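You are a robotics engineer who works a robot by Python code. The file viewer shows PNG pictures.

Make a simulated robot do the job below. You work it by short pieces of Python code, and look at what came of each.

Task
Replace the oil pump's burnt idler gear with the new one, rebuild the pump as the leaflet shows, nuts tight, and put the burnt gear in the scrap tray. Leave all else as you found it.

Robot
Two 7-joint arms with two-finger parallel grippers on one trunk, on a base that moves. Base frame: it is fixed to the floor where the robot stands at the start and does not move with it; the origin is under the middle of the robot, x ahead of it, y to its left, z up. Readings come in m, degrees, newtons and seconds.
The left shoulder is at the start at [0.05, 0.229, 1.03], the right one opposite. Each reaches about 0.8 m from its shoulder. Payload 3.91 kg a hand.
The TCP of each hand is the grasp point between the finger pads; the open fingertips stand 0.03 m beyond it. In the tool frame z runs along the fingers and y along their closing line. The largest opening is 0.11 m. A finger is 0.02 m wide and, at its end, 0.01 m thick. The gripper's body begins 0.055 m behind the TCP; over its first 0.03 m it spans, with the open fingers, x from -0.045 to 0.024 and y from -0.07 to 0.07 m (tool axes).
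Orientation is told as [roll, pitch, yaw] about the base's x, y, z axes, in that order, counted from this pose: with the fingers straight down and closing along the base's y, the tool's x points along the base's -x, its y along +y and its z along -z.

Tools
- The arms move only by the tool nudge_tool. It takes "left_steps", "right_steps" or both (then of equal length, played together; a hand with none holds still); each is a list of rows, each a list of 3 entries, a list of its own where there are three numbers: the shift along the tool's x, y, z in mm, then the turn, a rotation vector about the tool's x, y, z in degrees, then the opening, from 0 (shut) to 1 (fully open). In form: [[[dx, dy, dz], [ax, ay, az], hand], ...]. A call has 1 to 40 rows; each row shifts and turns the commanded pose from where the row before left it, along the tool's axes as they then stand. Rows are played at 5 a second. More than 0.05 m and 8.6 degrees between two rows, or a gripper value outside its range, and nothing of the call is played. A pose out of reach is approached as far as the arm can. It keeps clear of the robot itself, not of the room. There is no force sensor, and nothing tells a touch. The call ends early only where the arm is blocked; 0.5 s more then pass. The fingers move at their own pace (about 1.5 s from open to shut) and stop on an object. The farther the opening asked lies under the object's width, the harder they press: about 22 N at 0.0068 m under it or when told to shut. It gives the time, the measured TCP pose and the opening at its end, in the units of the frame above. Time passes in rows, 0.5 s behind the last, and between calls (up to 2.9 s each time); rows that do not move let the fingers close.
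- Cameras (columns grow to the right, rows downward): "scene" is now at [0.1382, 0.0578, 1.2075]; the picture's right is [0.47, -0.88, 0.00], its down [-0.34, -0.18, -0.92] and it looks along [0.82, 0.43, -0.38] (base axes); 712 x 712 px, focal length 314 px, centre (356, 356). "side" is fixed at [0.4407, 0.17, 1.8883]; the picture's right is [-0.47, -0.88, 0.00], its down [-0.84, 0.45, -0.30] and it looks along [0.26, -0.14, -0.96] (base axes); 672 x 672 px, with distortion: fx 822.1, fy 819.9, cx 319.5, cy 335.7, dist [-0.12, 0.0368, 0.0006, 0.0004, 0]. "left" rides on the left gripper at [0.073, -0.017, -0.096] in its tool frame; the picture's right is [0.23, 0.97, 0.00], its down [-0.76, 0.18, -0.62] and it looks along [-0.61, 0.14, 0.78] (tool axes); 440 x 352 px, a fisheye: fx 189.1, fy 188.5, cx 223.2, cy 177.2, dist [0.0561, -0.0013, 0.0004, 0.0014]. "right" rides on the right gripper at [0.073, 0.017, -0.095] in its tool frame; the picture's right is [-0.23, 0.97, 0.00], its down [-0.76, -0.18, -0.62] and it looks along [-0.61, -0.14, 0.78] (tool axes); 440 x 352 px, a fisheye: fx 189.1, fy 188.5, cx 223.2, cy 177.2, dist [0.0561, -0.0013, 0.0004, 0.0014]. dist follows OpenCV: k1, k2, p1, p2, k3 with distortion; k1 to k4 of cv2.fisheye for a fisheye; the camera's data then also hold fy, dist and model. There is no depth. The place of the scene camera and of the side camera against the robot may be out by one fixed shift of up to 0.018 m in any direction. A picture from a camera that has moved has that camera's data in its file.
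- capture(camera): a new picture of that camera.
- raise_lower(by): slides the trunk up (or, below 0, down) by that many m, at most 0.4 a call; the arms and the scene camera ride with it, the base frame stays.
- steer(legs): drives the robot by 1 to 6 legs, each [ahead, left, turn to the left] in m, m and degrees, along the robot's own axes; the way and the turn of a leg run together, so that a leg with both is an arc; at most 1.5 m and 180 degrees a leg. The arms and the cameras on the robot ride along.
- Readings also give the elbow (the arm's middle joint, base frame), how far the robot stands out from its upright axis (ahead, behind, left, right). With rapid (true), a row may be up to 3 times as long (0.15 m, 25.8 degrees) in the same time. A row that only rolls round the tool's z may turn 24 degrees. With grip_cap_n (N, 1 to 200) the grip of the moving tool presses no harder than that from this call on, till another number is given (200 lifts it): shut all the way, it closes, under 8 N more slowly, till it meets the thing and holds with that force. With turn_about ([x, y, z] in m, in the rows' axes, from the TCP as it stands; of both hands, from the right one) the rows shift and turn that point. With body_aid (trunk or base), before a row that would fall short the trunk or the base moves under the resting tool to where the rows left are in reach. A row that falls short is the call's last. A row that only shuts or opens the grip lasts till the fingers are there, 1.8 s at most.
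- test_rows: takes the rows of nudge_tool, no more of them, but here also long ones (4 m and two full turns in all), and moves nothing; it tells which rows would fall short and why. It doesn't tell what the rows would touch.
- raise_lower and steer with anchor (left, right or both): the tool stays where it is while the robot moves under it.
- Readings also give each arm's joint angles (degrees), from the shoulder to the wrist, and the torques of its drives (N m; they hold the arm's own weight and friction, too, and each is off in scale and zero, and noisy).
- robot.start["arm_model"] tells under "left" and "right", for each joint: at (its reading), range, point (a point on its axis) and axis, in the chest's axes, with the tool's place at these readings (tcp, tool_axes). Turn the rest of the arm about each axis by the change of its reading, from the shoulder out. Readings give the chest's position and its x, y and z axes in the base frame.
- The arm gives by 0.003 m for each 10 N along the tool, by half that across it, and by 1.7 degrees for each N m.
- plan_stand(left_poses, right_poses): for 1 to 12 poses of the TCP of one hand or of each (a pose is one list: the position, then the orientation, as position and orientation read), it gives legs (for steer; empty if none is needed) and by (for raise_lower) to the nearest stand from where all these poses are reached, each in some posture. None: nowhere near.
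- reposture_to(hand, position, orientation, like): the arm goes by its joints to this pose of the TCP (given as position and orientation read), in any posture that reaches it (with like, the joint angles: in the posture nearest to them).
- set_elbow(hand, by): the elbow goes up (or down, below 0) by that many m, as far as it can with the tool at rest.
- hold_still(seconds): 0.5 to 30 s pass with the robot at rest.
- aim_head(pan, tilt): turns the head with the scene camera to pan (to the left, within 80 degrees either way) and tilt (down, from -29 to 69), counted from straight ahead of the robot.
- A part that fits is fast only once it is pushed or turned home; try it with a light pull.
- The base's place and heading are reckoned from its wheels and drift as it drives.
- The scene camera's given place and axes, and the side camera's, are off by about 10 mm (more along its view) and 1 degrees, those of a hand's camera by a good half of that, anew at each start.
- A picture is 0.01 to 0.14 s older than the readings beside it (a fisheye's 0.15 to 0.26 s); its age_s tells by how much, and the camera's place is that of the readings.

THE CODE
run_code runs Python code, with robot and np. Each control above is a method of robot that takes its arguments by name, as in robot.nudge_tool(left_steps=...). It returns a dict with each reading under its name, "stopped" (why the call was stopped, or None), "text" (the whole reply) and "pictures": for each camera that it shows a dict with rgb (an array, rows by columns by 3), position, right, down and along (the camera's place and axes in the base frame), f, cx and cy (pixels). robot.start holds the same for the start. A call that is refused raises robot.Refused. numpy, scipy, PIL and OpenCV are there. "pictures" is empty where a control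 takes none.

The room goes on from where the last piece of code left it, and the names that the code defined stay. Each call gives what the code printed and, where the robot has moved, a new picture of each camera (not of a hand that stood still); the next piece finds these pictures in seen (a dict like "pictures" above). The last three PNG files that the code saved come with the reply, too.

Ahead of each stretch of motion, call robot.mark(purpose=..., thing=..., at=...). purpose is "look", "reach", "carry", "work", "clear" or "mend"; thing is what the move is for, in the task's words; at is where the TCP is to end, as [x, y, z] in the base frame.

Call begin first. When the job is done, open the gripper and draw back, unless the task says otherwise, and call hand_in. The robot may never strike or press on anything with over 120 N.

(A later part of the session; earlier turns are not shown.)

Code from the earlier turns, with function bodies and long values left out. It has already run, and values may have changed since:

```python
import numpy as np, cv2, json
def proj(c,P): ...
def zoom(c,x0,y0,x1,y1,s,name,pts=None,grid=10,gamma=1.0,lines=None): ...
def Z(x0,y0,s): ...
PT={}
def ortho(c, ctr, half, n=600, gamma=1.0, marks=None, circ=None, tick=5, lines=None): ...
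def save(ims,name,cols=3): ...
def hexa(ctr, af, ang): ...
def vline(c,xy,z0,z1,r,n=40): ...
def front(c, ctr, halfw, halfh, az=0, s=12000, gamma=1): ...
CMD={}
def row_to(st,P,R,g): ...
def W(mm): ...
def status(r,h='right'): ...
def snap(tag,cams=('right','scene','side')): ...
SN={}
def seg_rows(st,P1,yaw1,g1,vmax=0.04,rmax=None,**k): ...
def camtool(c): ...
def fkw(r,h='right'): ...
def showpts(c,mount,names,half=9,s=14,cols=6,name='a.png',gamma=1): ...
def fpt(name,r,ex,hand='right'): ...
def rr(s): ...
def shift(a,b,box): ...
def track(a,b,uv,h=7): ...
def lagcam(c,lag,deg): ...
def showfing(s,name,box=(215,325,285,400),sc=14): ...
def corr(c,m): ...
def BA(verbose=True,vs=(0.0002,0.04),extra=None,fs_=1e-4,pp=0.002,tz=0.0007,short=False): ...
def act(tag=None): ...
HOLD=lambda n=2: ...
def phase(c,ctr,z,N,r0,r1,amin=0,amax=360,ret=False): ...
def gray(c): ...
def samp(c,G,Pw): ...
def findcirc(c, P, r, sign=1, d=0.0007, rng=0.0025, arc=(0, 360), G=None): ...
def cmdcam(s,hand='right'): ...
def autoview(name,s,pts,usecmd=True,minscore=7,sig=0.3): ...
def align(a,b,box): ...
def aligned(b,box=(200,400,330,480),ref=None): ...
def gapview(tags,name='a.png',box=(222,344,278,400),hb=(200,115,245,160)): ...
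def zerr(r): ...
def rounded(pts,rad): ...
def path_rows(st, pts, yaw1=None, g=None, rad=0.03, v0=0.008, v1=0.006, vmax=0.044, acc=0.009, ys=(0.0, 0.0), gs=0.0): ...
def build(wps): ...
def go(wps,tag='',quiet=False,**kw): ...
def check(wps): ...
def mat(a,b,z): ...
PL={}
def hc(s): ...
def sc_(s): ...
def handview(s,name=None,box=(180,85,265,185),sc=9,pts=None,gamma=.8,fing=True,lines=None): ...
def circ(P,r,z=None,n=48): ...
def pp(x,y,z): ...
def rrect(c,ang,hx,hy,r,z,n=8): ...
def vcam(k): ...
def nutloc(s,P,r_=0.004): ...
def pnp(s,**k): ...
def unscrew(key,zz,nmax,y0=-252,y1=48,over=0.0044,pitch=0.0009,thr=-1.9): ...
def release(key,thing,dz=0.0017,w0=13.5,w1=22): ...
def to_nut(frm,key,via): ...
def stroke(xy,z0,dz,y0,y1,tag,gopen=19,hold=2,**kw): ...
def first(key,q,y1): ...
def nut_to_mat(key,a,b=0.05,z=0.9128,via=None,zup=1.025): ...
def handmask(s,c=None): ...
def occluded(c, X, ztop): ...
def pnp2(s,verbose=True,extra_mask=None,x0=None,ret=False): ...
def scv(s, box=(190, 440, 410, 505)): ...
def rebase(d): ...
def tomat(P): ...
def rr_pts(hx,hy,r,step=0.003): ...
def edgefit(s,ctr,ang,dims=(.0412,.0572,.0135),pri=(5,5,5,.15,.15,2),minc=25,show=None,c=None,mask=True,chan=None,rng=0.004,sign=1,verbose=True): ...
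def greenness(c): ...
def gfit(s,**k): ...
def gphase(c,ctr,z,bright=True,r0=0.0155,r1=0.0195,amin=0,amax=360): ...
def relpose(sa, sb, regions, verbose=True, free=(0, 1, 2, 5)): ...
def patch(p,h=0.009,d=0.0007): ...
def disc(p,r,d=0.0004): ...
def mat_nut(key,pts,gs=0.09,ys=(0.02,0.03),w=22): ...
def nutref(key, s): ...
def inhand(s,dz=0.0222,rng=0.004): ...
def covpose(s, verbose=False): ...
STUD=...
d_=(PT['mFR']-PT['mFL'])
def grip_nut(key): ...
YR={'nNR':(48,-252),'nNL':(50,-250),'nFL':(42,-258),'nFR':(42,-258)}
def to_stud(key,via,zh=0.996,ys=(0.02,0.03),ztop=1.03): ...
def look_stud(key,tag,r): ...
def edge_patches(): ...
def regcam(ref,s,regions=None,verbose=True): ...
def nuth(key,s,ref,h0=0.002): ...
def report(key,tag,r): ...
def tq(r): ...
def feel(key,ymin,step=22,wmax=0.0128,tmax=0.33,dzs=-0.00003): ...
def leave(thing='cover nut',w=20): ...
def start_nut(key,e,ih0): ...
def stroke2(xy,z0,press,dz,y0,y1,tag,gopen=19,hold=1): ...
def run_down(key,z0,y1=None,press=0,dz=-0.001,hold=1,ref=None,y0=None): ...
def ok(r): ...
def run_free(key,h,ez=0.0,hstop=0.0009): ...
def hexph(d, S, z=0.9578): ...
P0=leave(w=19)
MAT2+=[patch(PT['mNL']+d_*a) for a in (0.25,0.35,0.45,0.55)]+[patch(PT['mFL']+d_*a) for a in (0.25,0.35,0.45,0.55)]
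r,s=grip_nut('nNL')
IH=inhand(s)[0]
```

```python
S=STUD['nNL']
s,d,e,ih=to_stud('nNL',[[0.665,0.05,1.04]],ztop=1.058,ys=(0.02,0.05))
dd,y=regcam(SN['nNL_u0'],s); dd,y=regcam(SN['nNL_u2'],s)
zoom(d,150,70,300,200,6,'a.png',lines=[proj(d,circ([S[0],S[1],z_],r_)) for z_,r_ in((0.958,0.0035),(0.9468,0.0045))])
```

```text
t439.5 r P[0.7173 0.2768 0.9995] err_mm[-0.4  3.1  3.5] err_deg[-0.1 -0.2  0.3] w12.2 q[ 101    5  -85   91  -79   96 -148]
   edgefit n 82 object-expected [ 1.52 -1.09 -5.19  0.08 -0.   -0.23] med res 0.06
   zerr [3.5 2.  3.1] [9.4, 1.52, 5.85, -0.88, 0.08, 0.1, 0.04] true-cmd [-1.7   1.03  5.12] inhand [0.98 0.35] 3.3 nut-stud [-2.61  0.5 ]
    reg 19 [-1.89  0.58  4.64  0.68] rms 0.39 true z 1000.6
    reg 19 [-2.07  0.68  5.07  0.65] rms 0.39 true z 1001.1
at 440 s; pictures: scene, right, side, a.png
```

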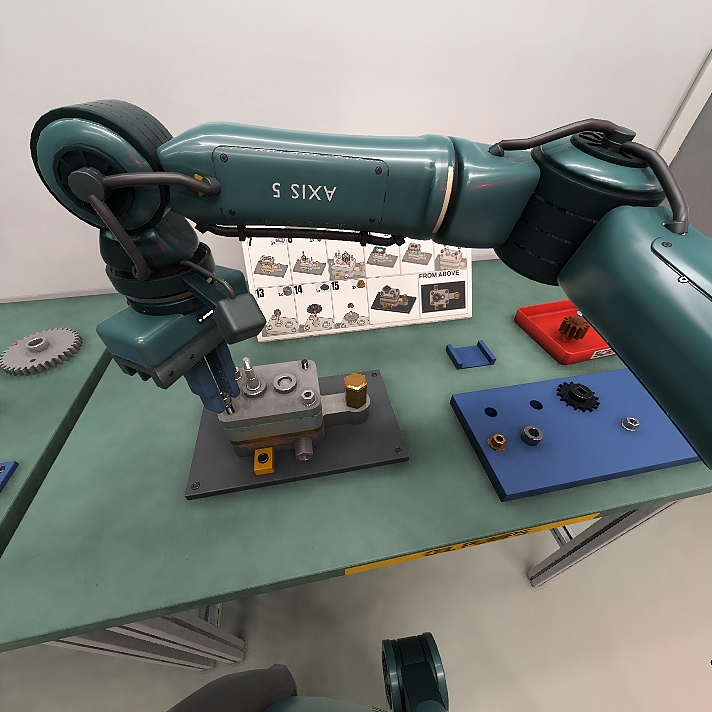

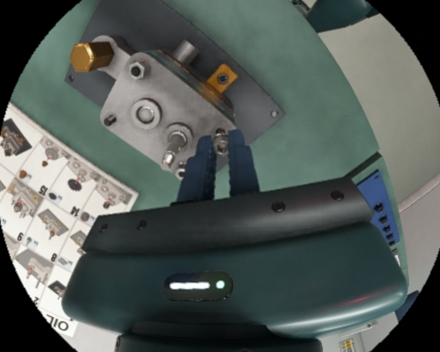

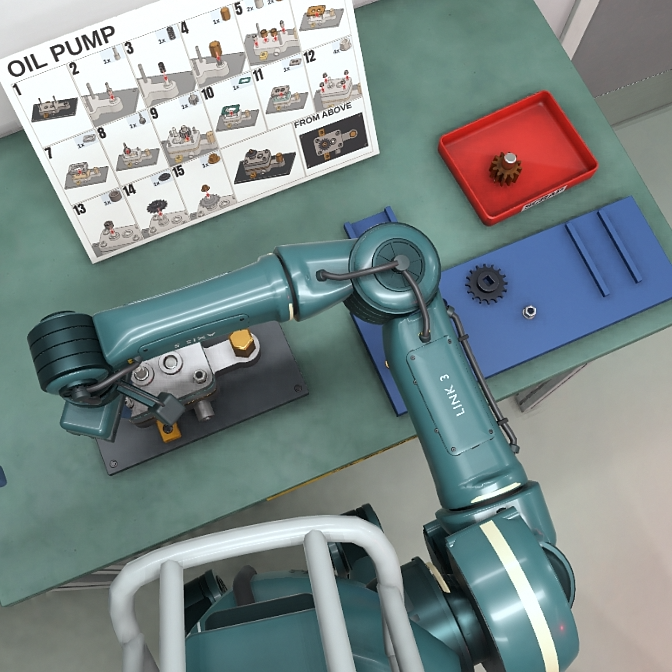

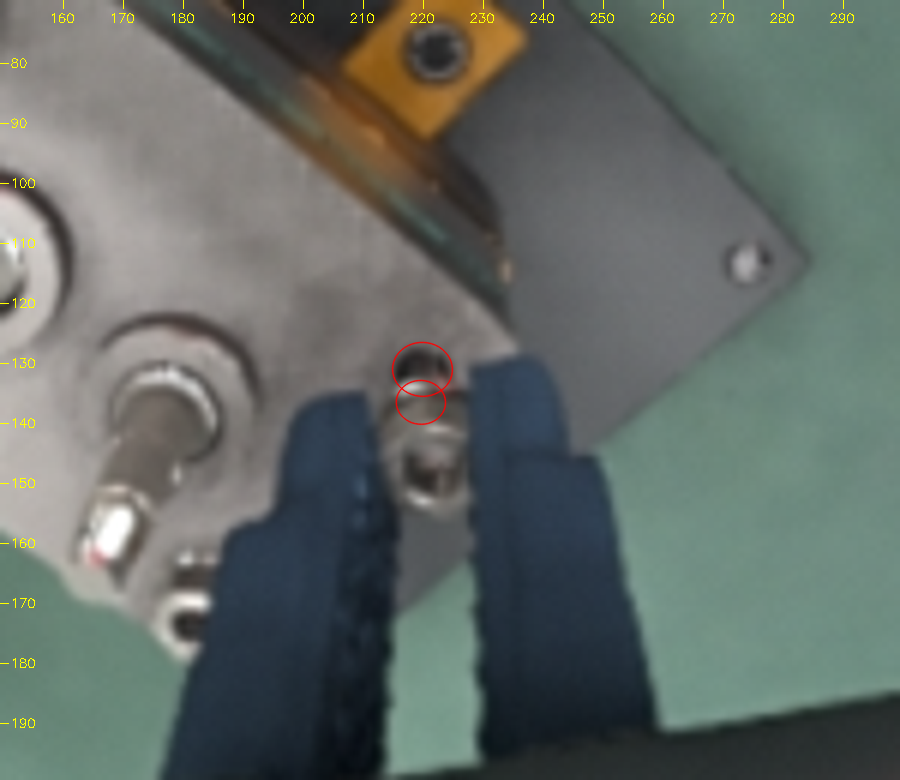

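```python
out=start_nut('nNL',np.array([-1.65,0.8,4.9]),IH)
save([handview(SN[k],None,box=(190,115,255,175),sc=7.5,fing=False) for k in ['nNL_i','nNL_t0'] if k in SN],'a.png',2)
```

```text
edgefit n 54 object-expected [-1.35  0.26 -1.36  2.11 -0.04  0.4 ] med res 0.07
   zerr [-1.1 -1.9 -0.5] [8.97, 0.99, 5.45, -0.37, -0.05, -0.31, 0.09] true-cmd [ 1.68  0.37 -0.31] inhand [ 0.18 -0.22] 3.8 nut-stud [1.66 0.  ]
nNL_t0 yaw -250 (err 0.5) z 0.9828 w12.2 zerr [1.2 0.6 0.4] [7.49, 1.6, 3.48, -1.62, -0.01, -0.55, 0.03] inhand [-0.   0.2] 7.6 
    reg 14 [ 1.08 -1.08  3.58  5.59] rms 0.17 true z 986.4
    nut height 4.2 mm, across 0.6 (score 7.4)
at 444 s; pictures: scene, right, side, a.png
```

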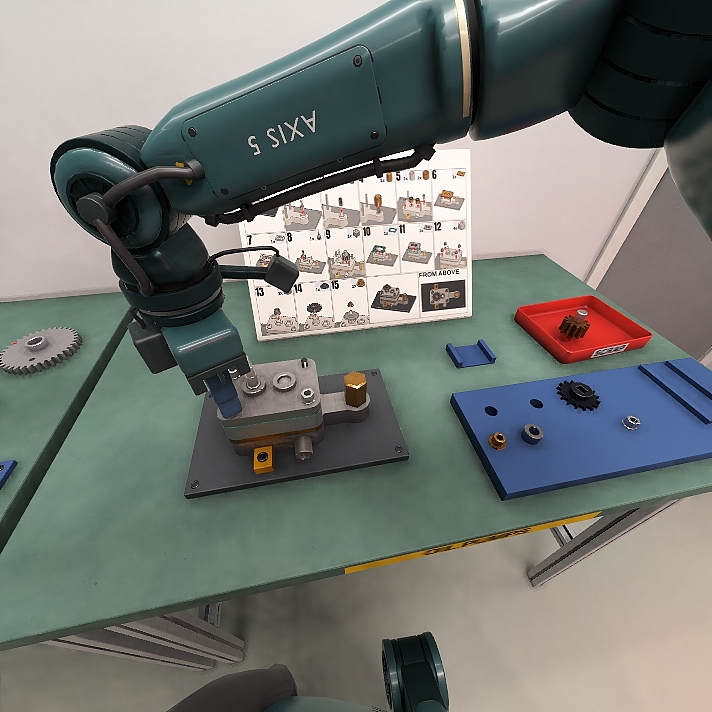

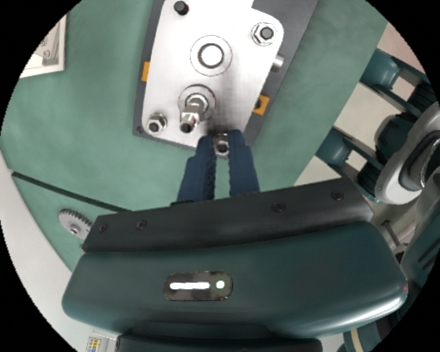

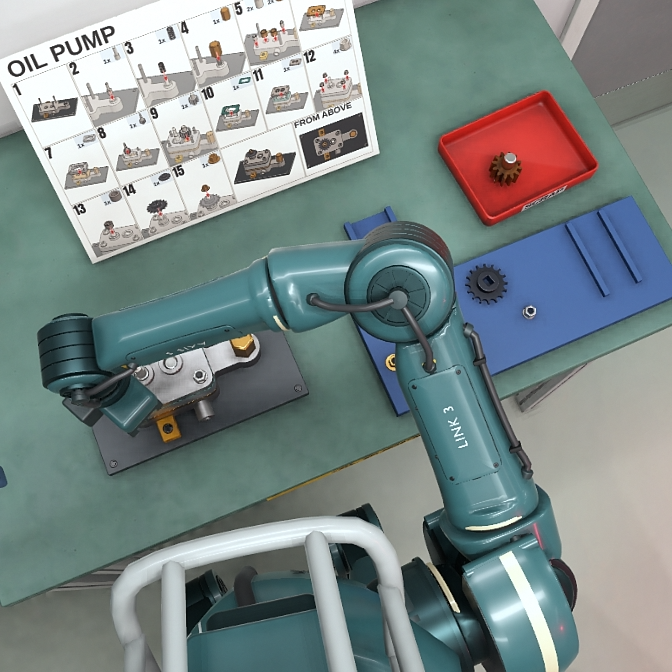

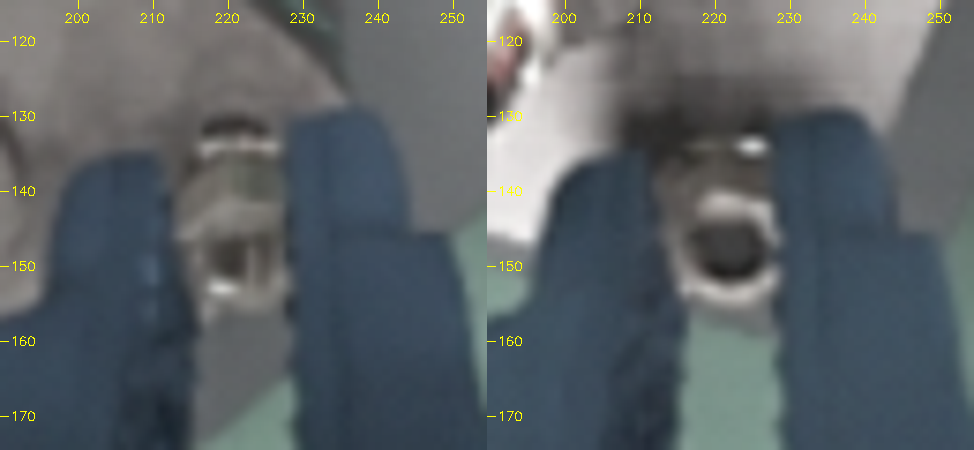

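```python
r,s,h,y=run_down('nNL',0.9858,press=0.001)
if ok(r) and h<0.0039:
    r,s,h=run_free('nNL',0.5*(h+0.0031),ez=0.2,hstop=0.0016); print(h)
save([handview(SN[k],None,box=(190,115,255,175),sc=7.5,fing=False) for k in ['nNL_t1','nNL_t2','nNL_t3'] if k in SN],'a.png',3)
```

```text
nNL_t1 yaw -250 (err -0.1) z 0.9838 w12.2 zerr [-2.2 -0.4 -1.3] [8.27, 1.66, 4.41, -2.3, 0.03, -0.45, 0.04] inhand [ 0.3 -0. ] 7.4 
    reg 15 [ 0.19 -0.73  0.49  1.05] rms 0.29 true z 984.3
    nut height 2.4 mm, across 0.3 (score 7.1)
nNL_t2 yaw -250 (err 0.2) z 0.9836 w12.2 zerr [-2.4 -2.1 -1.3] [9.26, 3.64, 4.77, -2.5, -0.2, -0.09, 0.05] inhand [1.1 0.3] 7.2 
    reg 15 [0.33 0.13 0.24 5.51] rms 0.14 true z 983.8
    nut height 2.0 mm, across 0.3 (score 7.2)
nNL_t3 yaw -250 (err 0.4) z 0.9826 w12.2 zerr [-1.4 -2.3 -2.5] [9.09, 3.37, 4.16, -2.87, -0.21, 0.11, 0.03] inhand [1.2 0.3] 7.7 
    reg 14 [ 0.23  0.28 -0.1   6.21] rms 0.14 true z 982.5
    nut height 0.8 mm, across 0.3 (score 7.7)
0.0008109721534053774
at 466 s; pictures: scene, right, side, a.png
```

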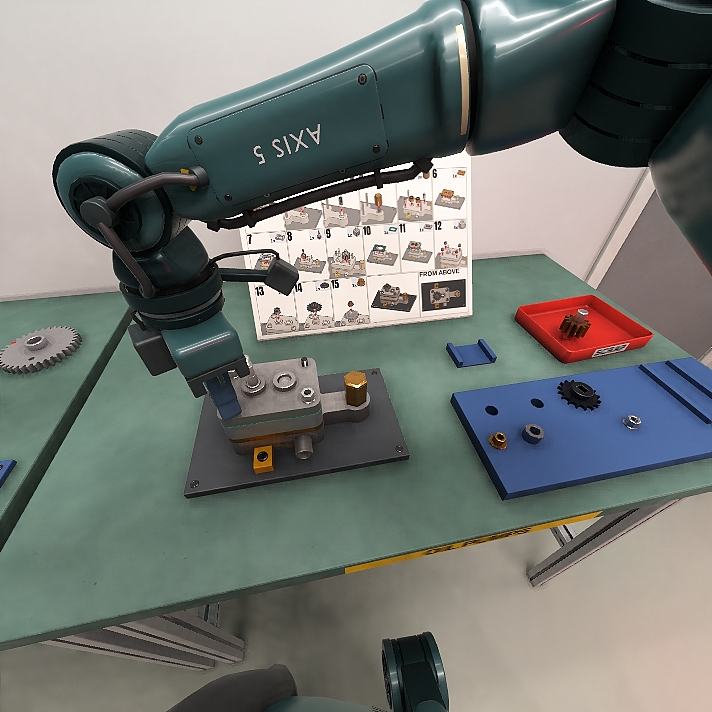

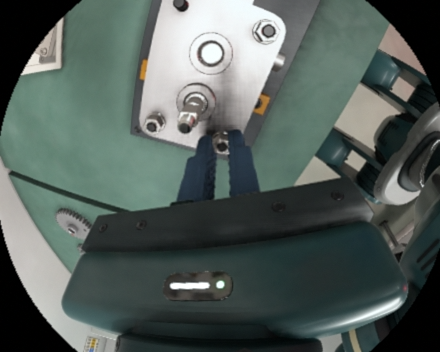

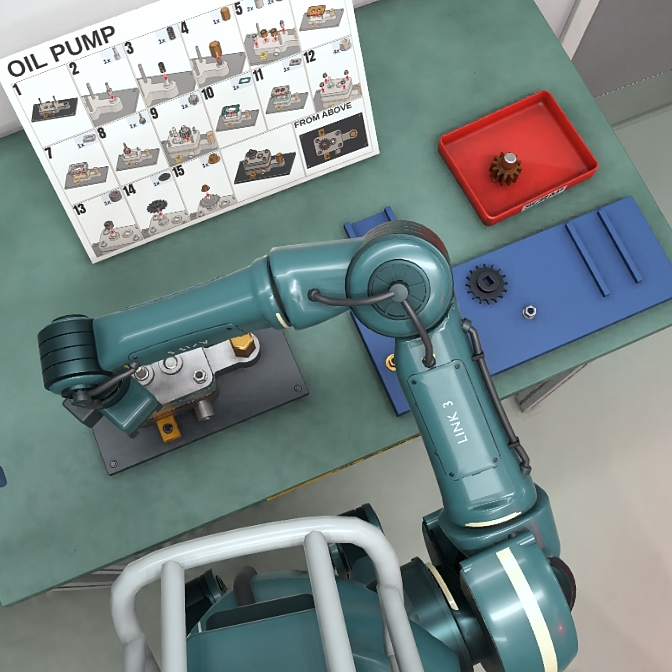

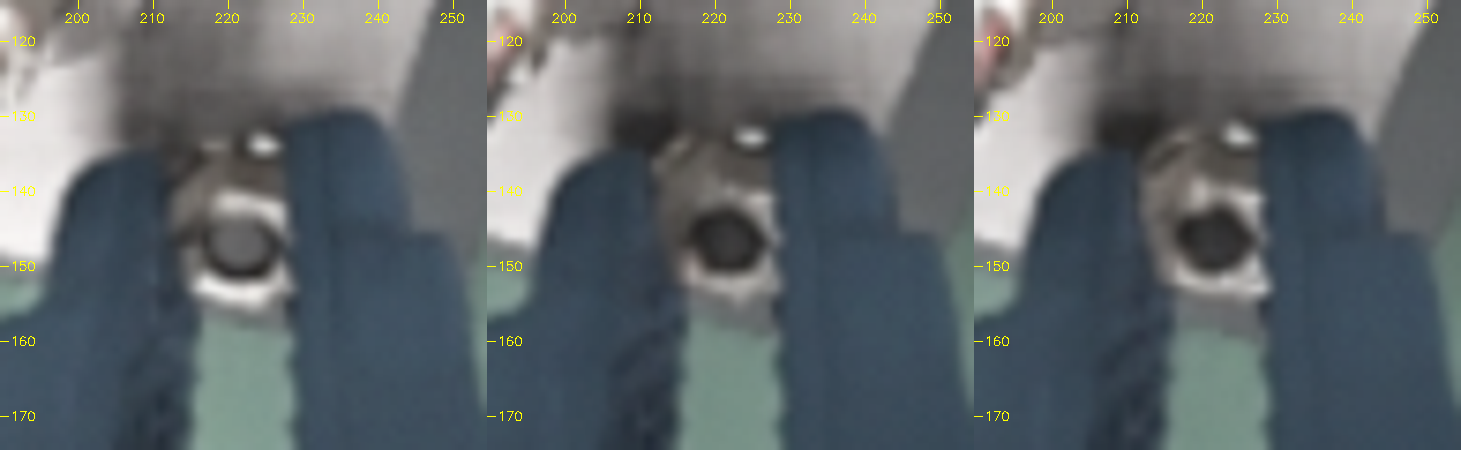

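```python
def finish(key,z0,fast=210):
    y0=YR[key][0]; r,s,_,_=run_down(key,z0,y1=y0-fast,dz=-0.0007,hold=0); tags=[]; hit=not ok(r)
    if not hit:
        lim=CMD['right']['yaw']-r["right joints allow a turn about the tool's z of"][0]+6
        r,hit,tags=feel(key,lim,step=18,tmax=0.5)
    if tags: save([zoom(SN[k]['right'],203,124,241,164,9.5,None) for k in tags],'a.png',4)
    return r,hit
r,hit=finish('nNL',0.983); print(hit)
```

```text
nNL_t4 yaw -160 (err 0.2) z 0.9823 w12.2 zerr [-3.  -2.5 -2.8] [8.84, 1.07, 5.13, -1.58, -0.1, -0.38, 0.04] inhand [0.9 0. ] 9.3 
   nNL_f0 yaw -178 err 0.5 w12.2 [9.14, 2.25, 5.83, -1.46, 0.02, -0.09, 0.02] 
   nNL_f1 yaw -196 err 0.7 w12.2 [8.38, 2.71, 4.41, -2.63, -0.32, 0.11, 0.04] 
   nNL_f2 yaw -214 err 0.6 w12.2 [9.34, 2.07, 4.9, -2.35, 0.03, 0.23, 0.06] 
   nNL_f3 yaw -232 err 0.7 w12.2 [9.48, 2.24, 4.89, -2.15, 0.11, 0.14, 0.17] 
   nNL_f4 yaw -250 err 0.7 w12.2 [9.03, 2.3, 4.74, -1.93, 0.15, 0.11, 0.19] 
   nNL_f5 yaw -268 err 0.7 w12.3 [9.03, 2.64, 4.79, -2.33, 0.16, 0.15, 0.17] 
   nNL_f6 yaw -286 err 0.4 w13.6 [8.63, 3.77, 3.53, -2.69, 0.14, 0.16, 0.17] 
True
at 477 s; pictures: scene, right, side, a.png
```

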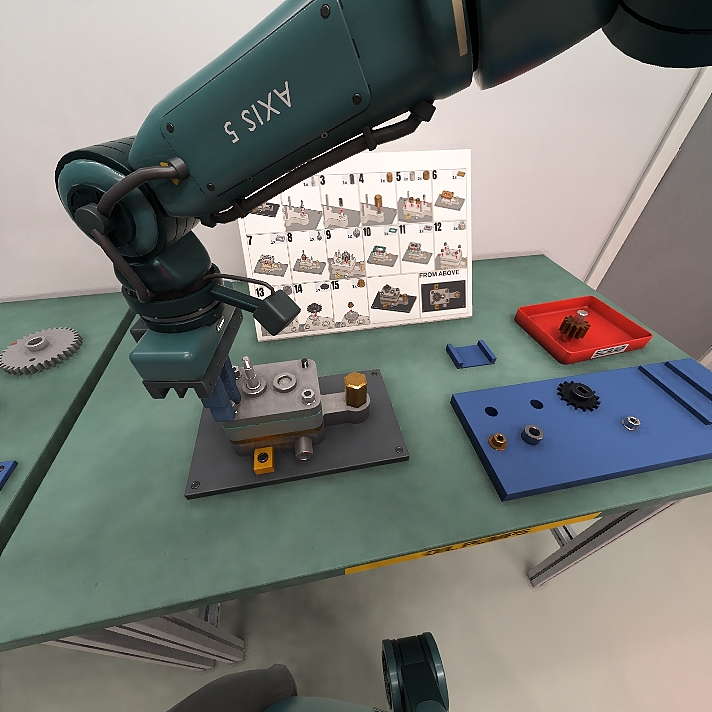

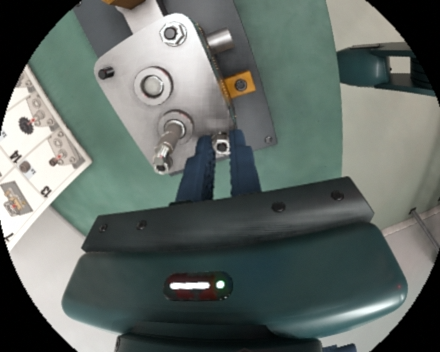

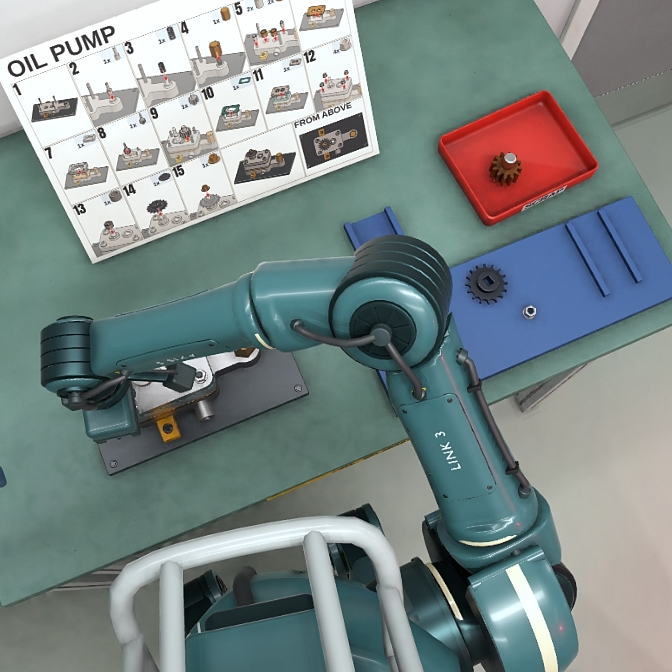

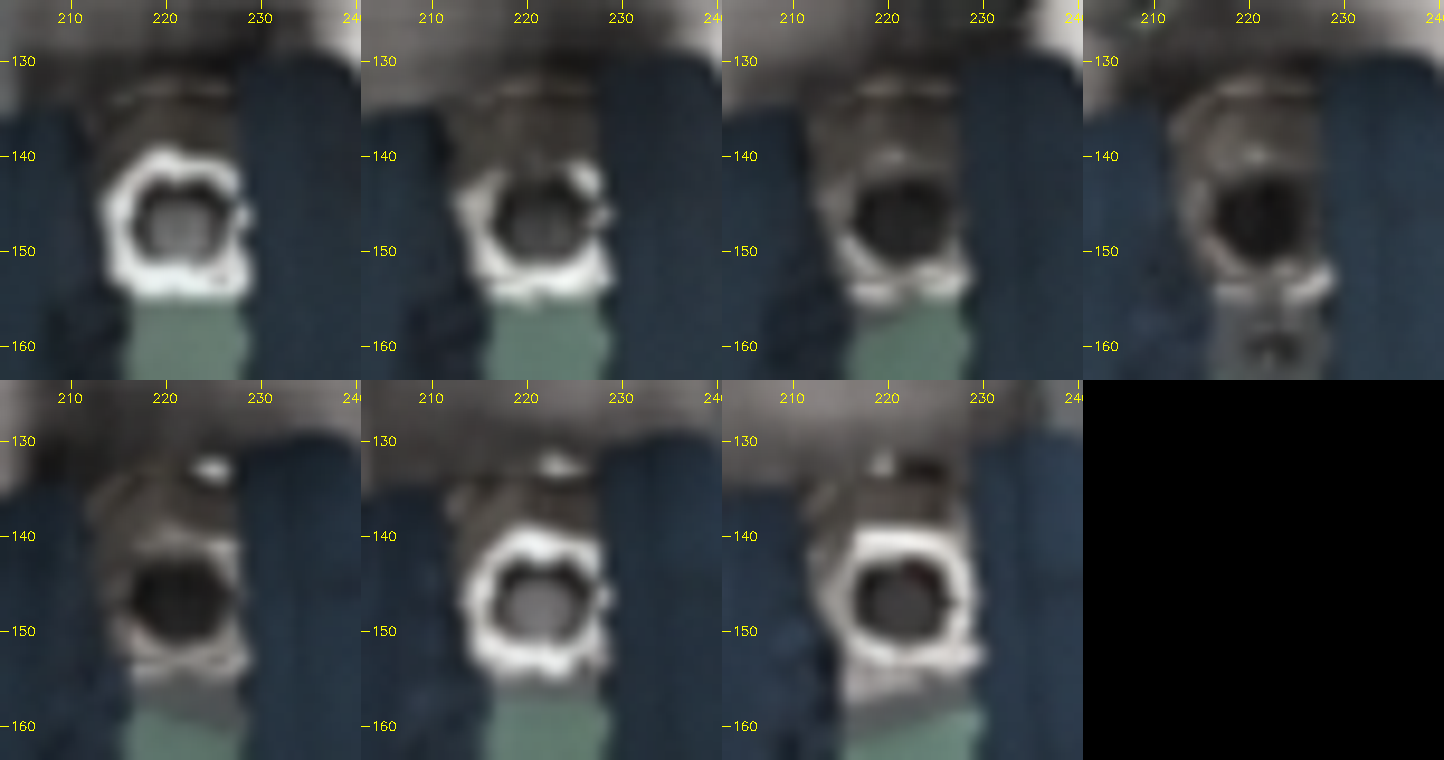

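```python
P0=leave(w=19)
rebase([1.2,-0.8,-3.0])
s=mat_nut('nFR',[[P0[0],P0[1],1.05],[0.665,0.05,1.035]],gs=0.09,ys=(0.022,0.02))
q0,q=nutref('nFR',s)
for k in ['nNL_g','nFL_g']: relpose(SN[k],s,[R_ for i,R_ in enumerate(MAT2) if i!=5])
zoom(s['side'],100,330,240,440,8,'c.png'); zoom(s['scene'],200,340,390,480,7,'b.png')
```

```text
t483.8 r P[ 0.6046 -0.2206  0.9293] err_mm[ 4.7 -0.2 -0.5] err_deg[0.2 0.1 0.6] w21.5 q[ 119   97 -111  118  -89   98  -67]
[-0.5 -1.9 -0.7]
   at release [0.01 0.46] 7.4  now [-3.08 -0.06] 7.4
   relpose 7 [ 1.97  1.66 -2.38 -0.08] rms 0.56
   relpose 5 [  2.15   9.98 -10.15   1.46] rms 0.63
at 484 s; pictures: scene, right, side, a.png, c.png, b.png
```

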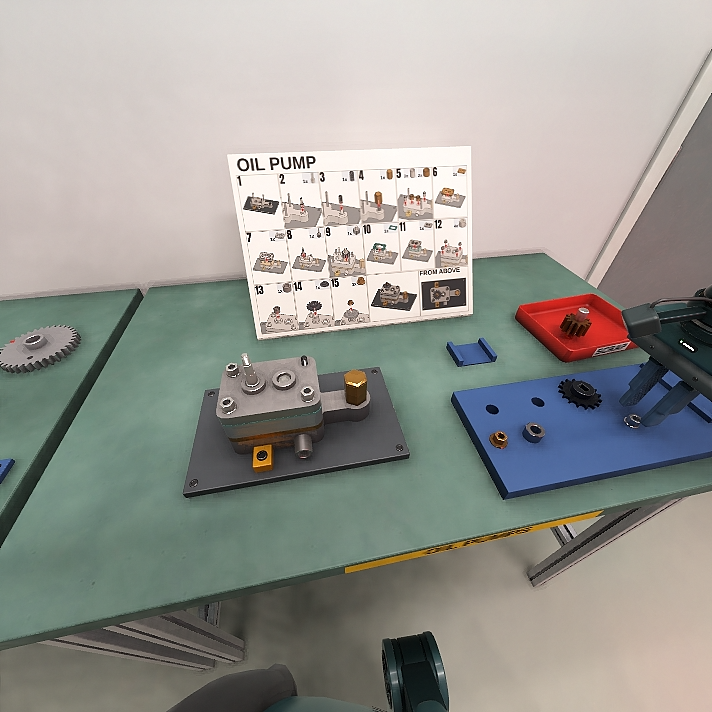

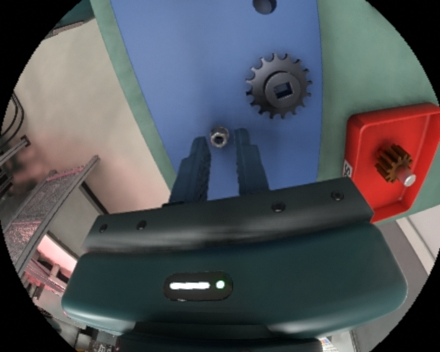

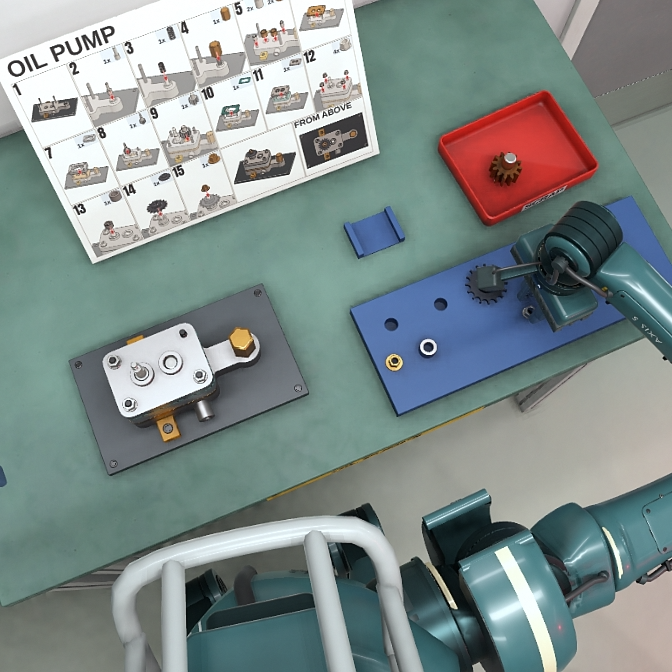

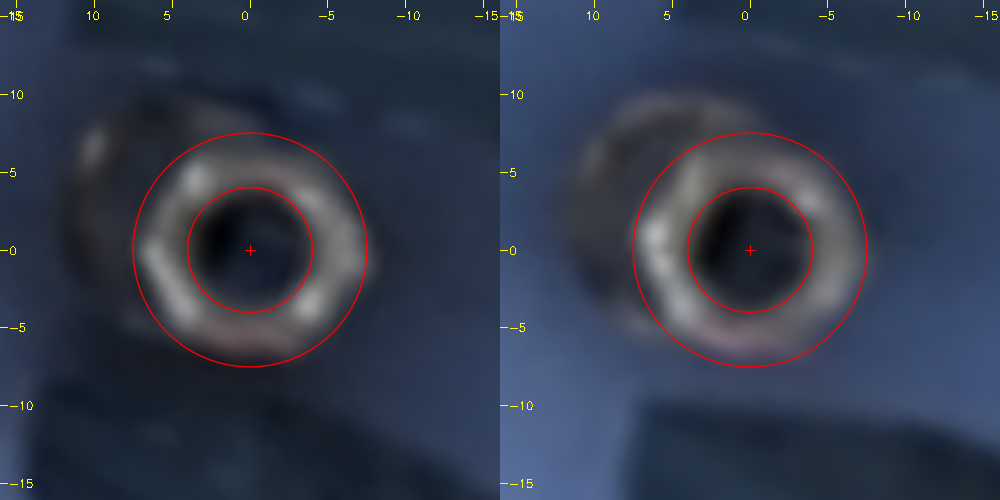

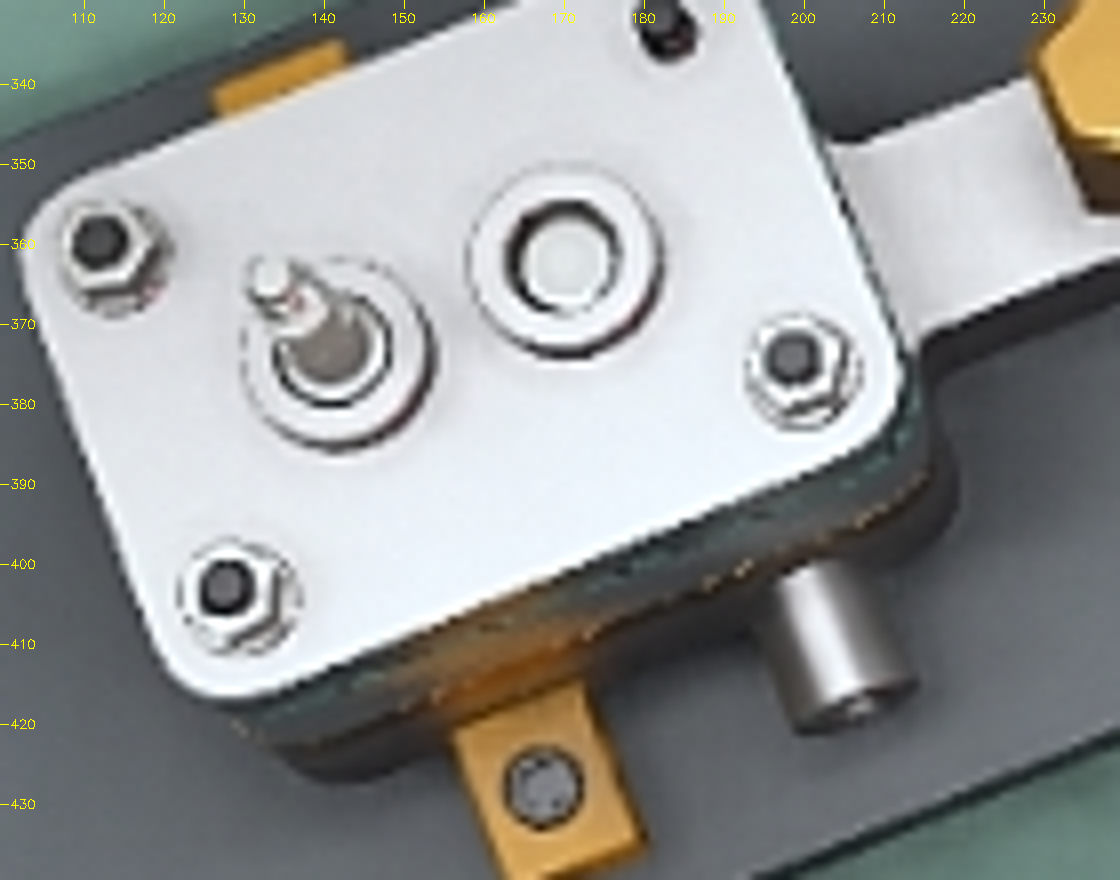

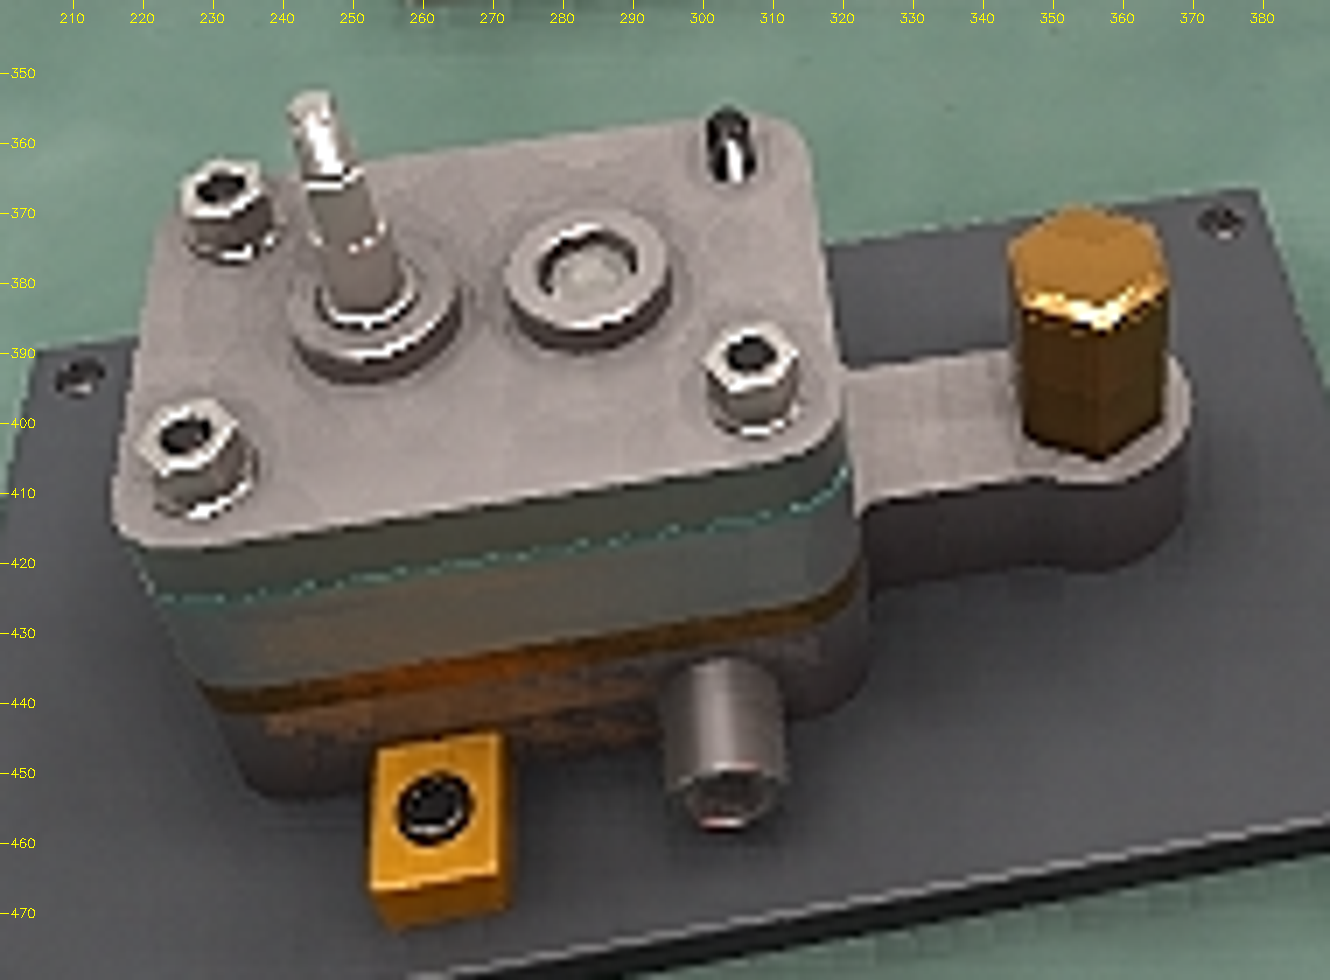

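```python
rebase([2.9,-0.4,-1.0])
r,s=grip_nut('nFR'); IH=inhand(s)[0]
assert 0.0115<r['right_gripper_width']<0.0128
handview(s,'a.png',box=(180,105,265,185),sc=7); print(r['trunk travel left (down, up)'],r['right_elbow'])
```

```text
t485.2 r P[ 0.6012 -0.2195  0.914 ] err_mm[1.3 0.9 0.2] err_deg[0.1 0.2 0.6] w12.0 q[ 118   97 -112  119  -90   96  -67]
[0.2 1.7 0.8] [2.93, -4.47, 5.47, 0.25, 0.0, 0.08, -0.02] inhand (array([0.4168, 0.0595]), np.float64(7.052429676055908))
[-0.31, 0.193] [0.3123, -0.2925, 1.0735]
at 485 s; pictures: scene, right, side, a.png
```

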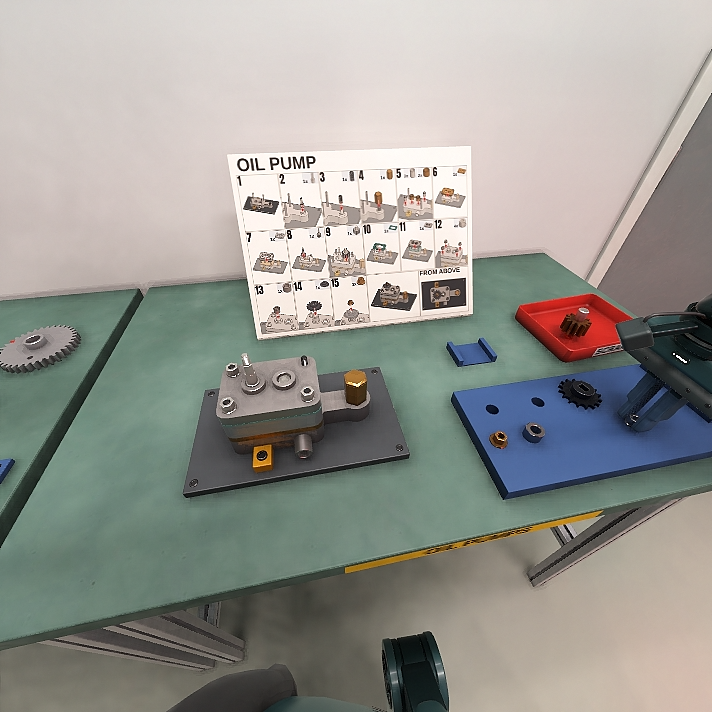

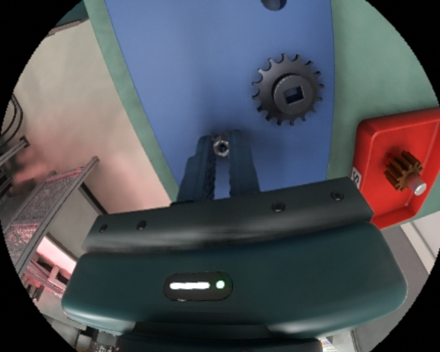

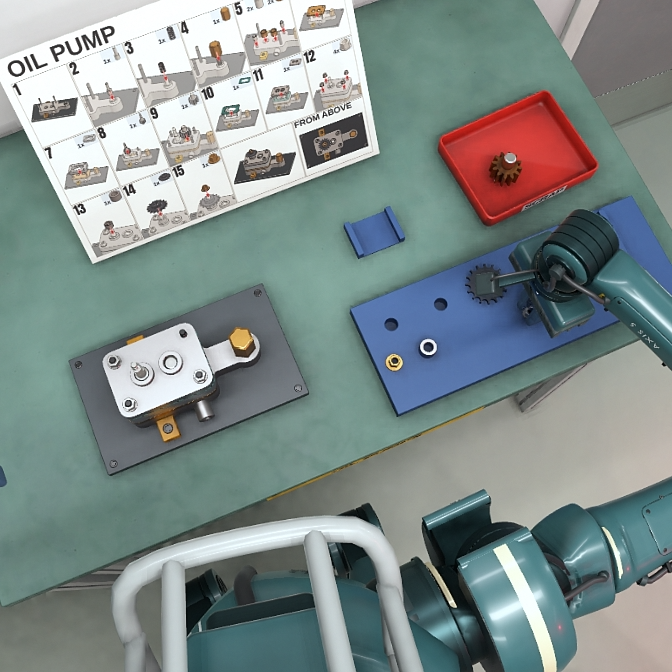

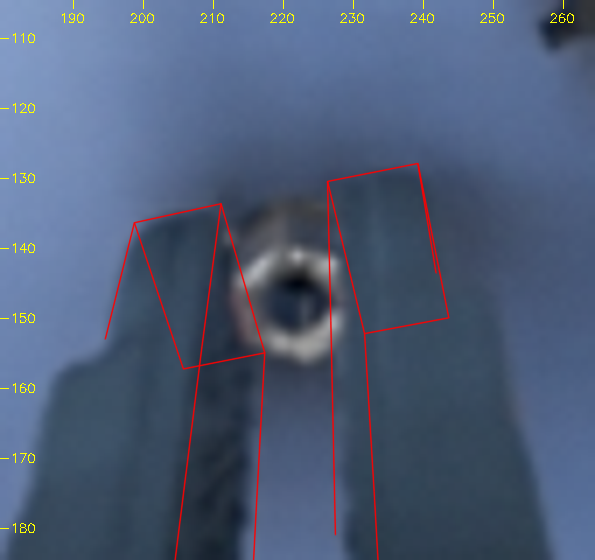

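```python
S=STUD['nFR']
rebase([-2.0,1.0,2.5])
s,d,e,ih=to_stud('nFR',[[0.70,0.02,1.03]],ztop=1.035,ys=(0.02,0.03))
dd,y=regcam(SN['nFR_u0'],s); dd,y=regcam(SN['nFR_u1'],s)
zoom(d,150,70,300,200,6,'a.png',lines=[proj(d,circ([S[0],S[1],z_],r_)) for z_,r_ in((0.958,0.0035),(0.9468,0.0045))])
```

```text
t489.9 r P[0.7631 0.182  0.9937] err_mm[-1.9  0.8 -2.3] err_deg[ 0.1 -0.1  0.6] w12.0 q[ 107   19  -96   92  -74   89 -155]
   edgefit n 74 object-expected [ 2.18 -0.27 -0.42 -0.01  0.07 -0.49] med res 0.09
   zerr [-2.3 -1.2 -1.3] [10.13, 1.49, 6.11, -1.14, 0.09, 0.02, 0.06] true-cmd [-1.81  0.44  0.43] inhand [0.99 0.41] 4.4 nut-stud [-2.82  0.09]
    reg 15 [-1.38  0.94 -0.47  0.92] rms 0.29 true z 995.5
    reg 15 [-1.37  0.91 -0.48  0.91] rms 0.28 true z 995.5
at 490 s; pictures: scene, right, side, a.png
```

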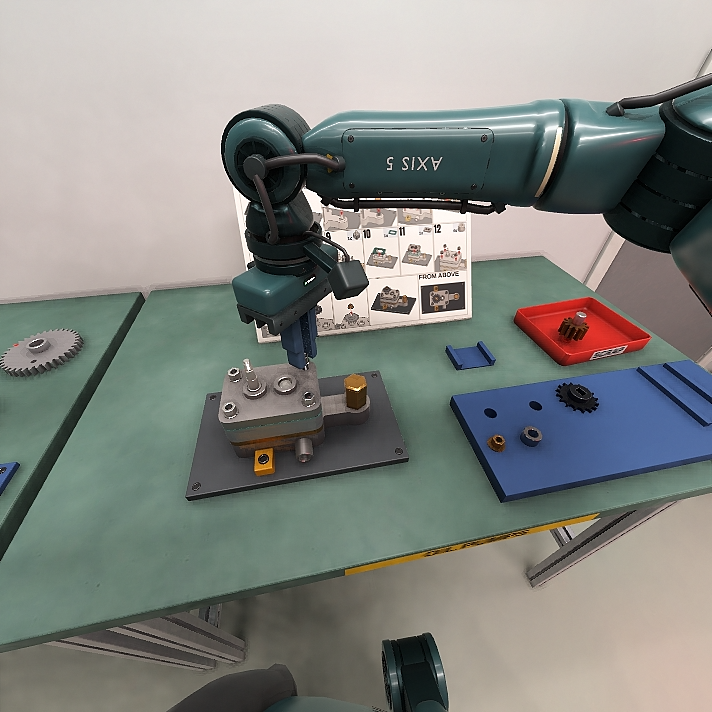

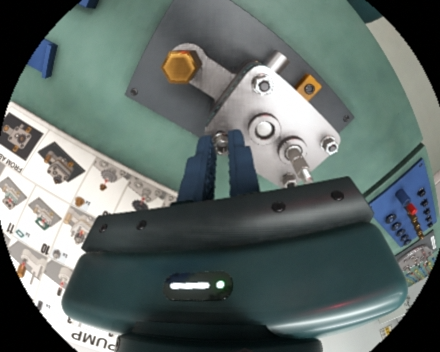

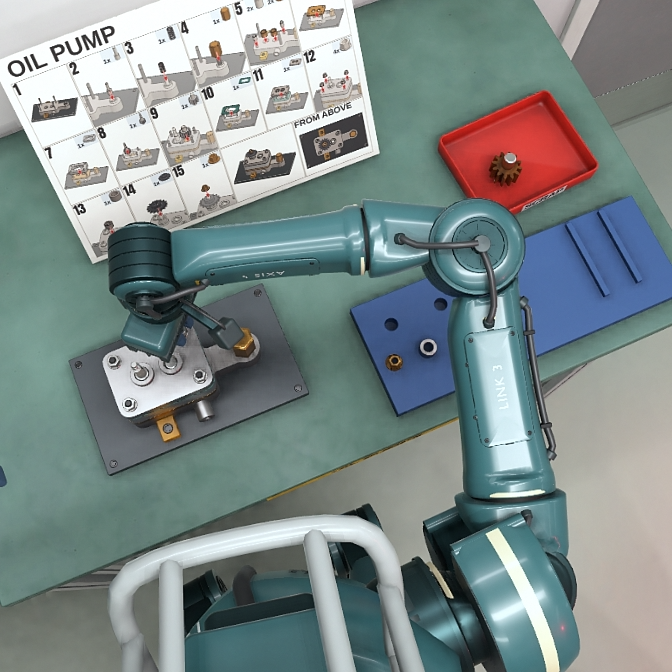

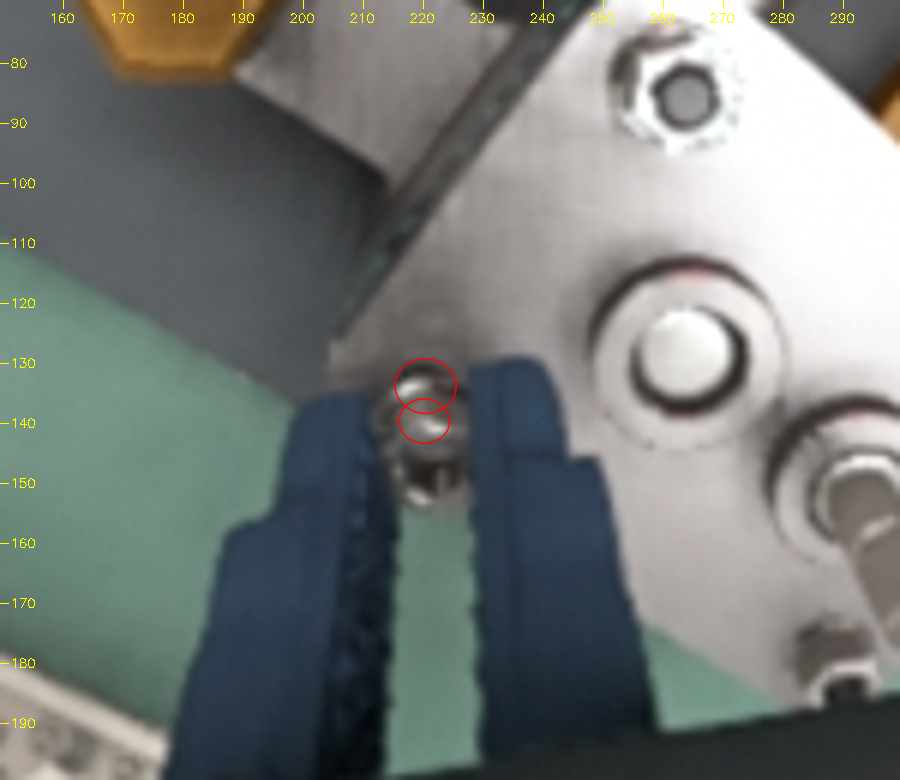

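```python
out=start_nut('nFR',np.array([-1.6,0.75,0.4]),IH)
save([handview(SN[k],None,box=(190,115,255,175),sc=7.5,fing=False) for k in ['nFR_i','nFR_t0'] if k in SN],'a.png',2)
```

```text
edgefit n 69 object-expected [ 1.69  1.23 -2.09  0.03  0.04 -0.46] med res 0.08
   zerr [ 0.7 -0.9  0.2] [9.45, -0.05, 5.78, -1.19, -0.05, -0.42, 0.08] true-cmd [-1.33 -1.05  2.13] inhand [0.35 0.62] 6.0 nut-stud [-1.93 -0.76]
nFR_t0 yaw -258 (err 0.6) z 0.9814 w12.0 zerr [4.  2.  3.7] [6.08, -0.19, 3.18, -2.14, 0.23, -0.98, 0.03] inhand [0.2 0.2] 7.9 
    reg 7 [ 0.83 -1.22  4.77  6.43] rms 0.26 true z 986.1
    nut height 3.4 mm, across 0.5 (score 7.6)
at 495 s; pictures: scene, right, side, a.png
```

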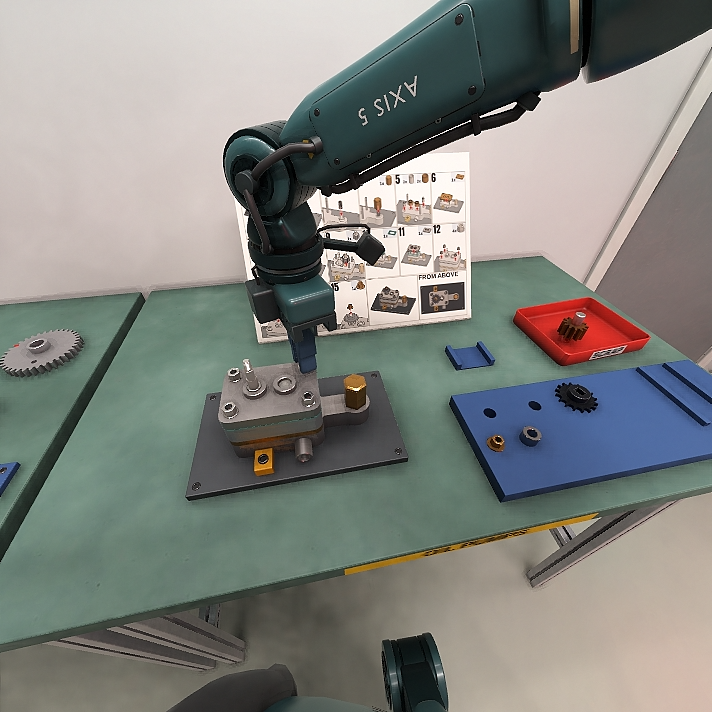

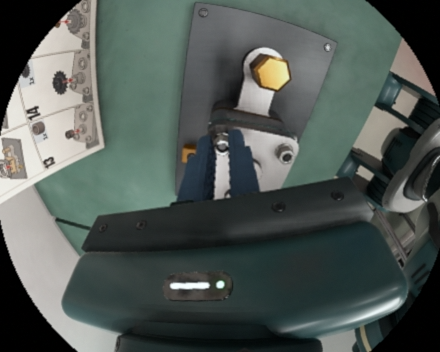

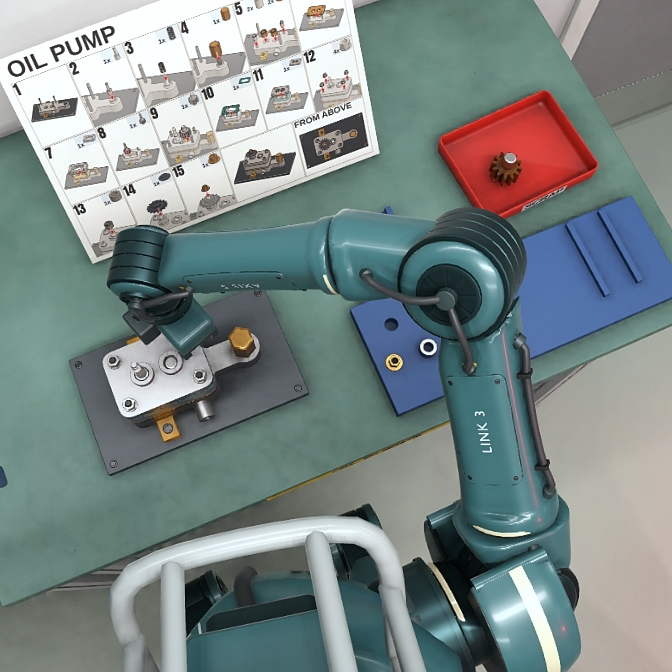

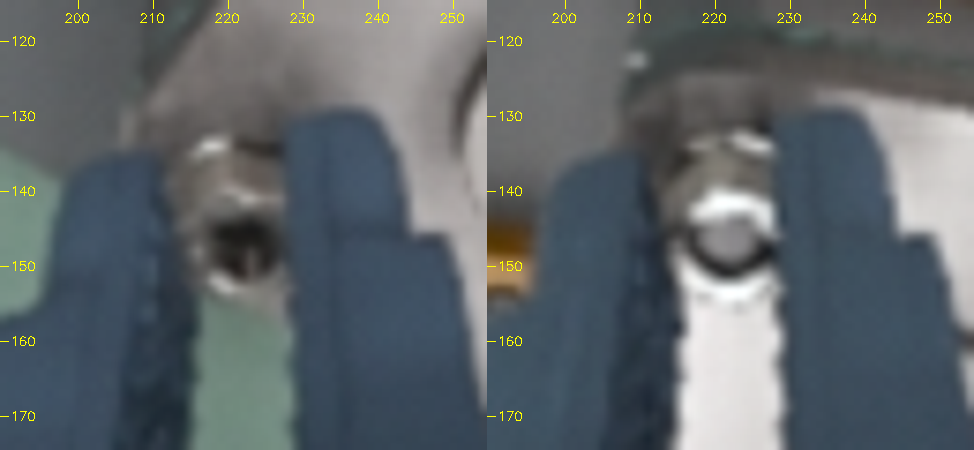

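```python
r,s,h,y=run_down('nFR',0.9852,press=0.0008)
if ok(r) and h<0.0039:
    r,s,h=run_free('nFR',0.5*(h+0.003),ez=float(np.clip(y[2]-0.5,-0.5,1.5)),hstop=0.0015); print(h)
save([handview(SN[k],None,box=(190,115,255,175),sc=7.5,fing=False) for k in ['nFR_t1','nFR_t2','nFR_t3'] if k in SN],'a.png',3)
```

```text
nFR_t1 yaw -258 (err 0.6) z 0.9834 w13.8 zerr [-0.4 -0.9 -1.3] [8.96, 1.37, 3.81, -3.75, -0.09, -0.43, 0.05] inhand [1.3 0.2] 9.1 
    reg 7 [0.07 0.07 1.48 5.05] rms 0.24 true z 984.9
    nut height 2.7 mm, across 0.3 (score 8.8)
at 502 s; pictures: scene, side, a.png
```

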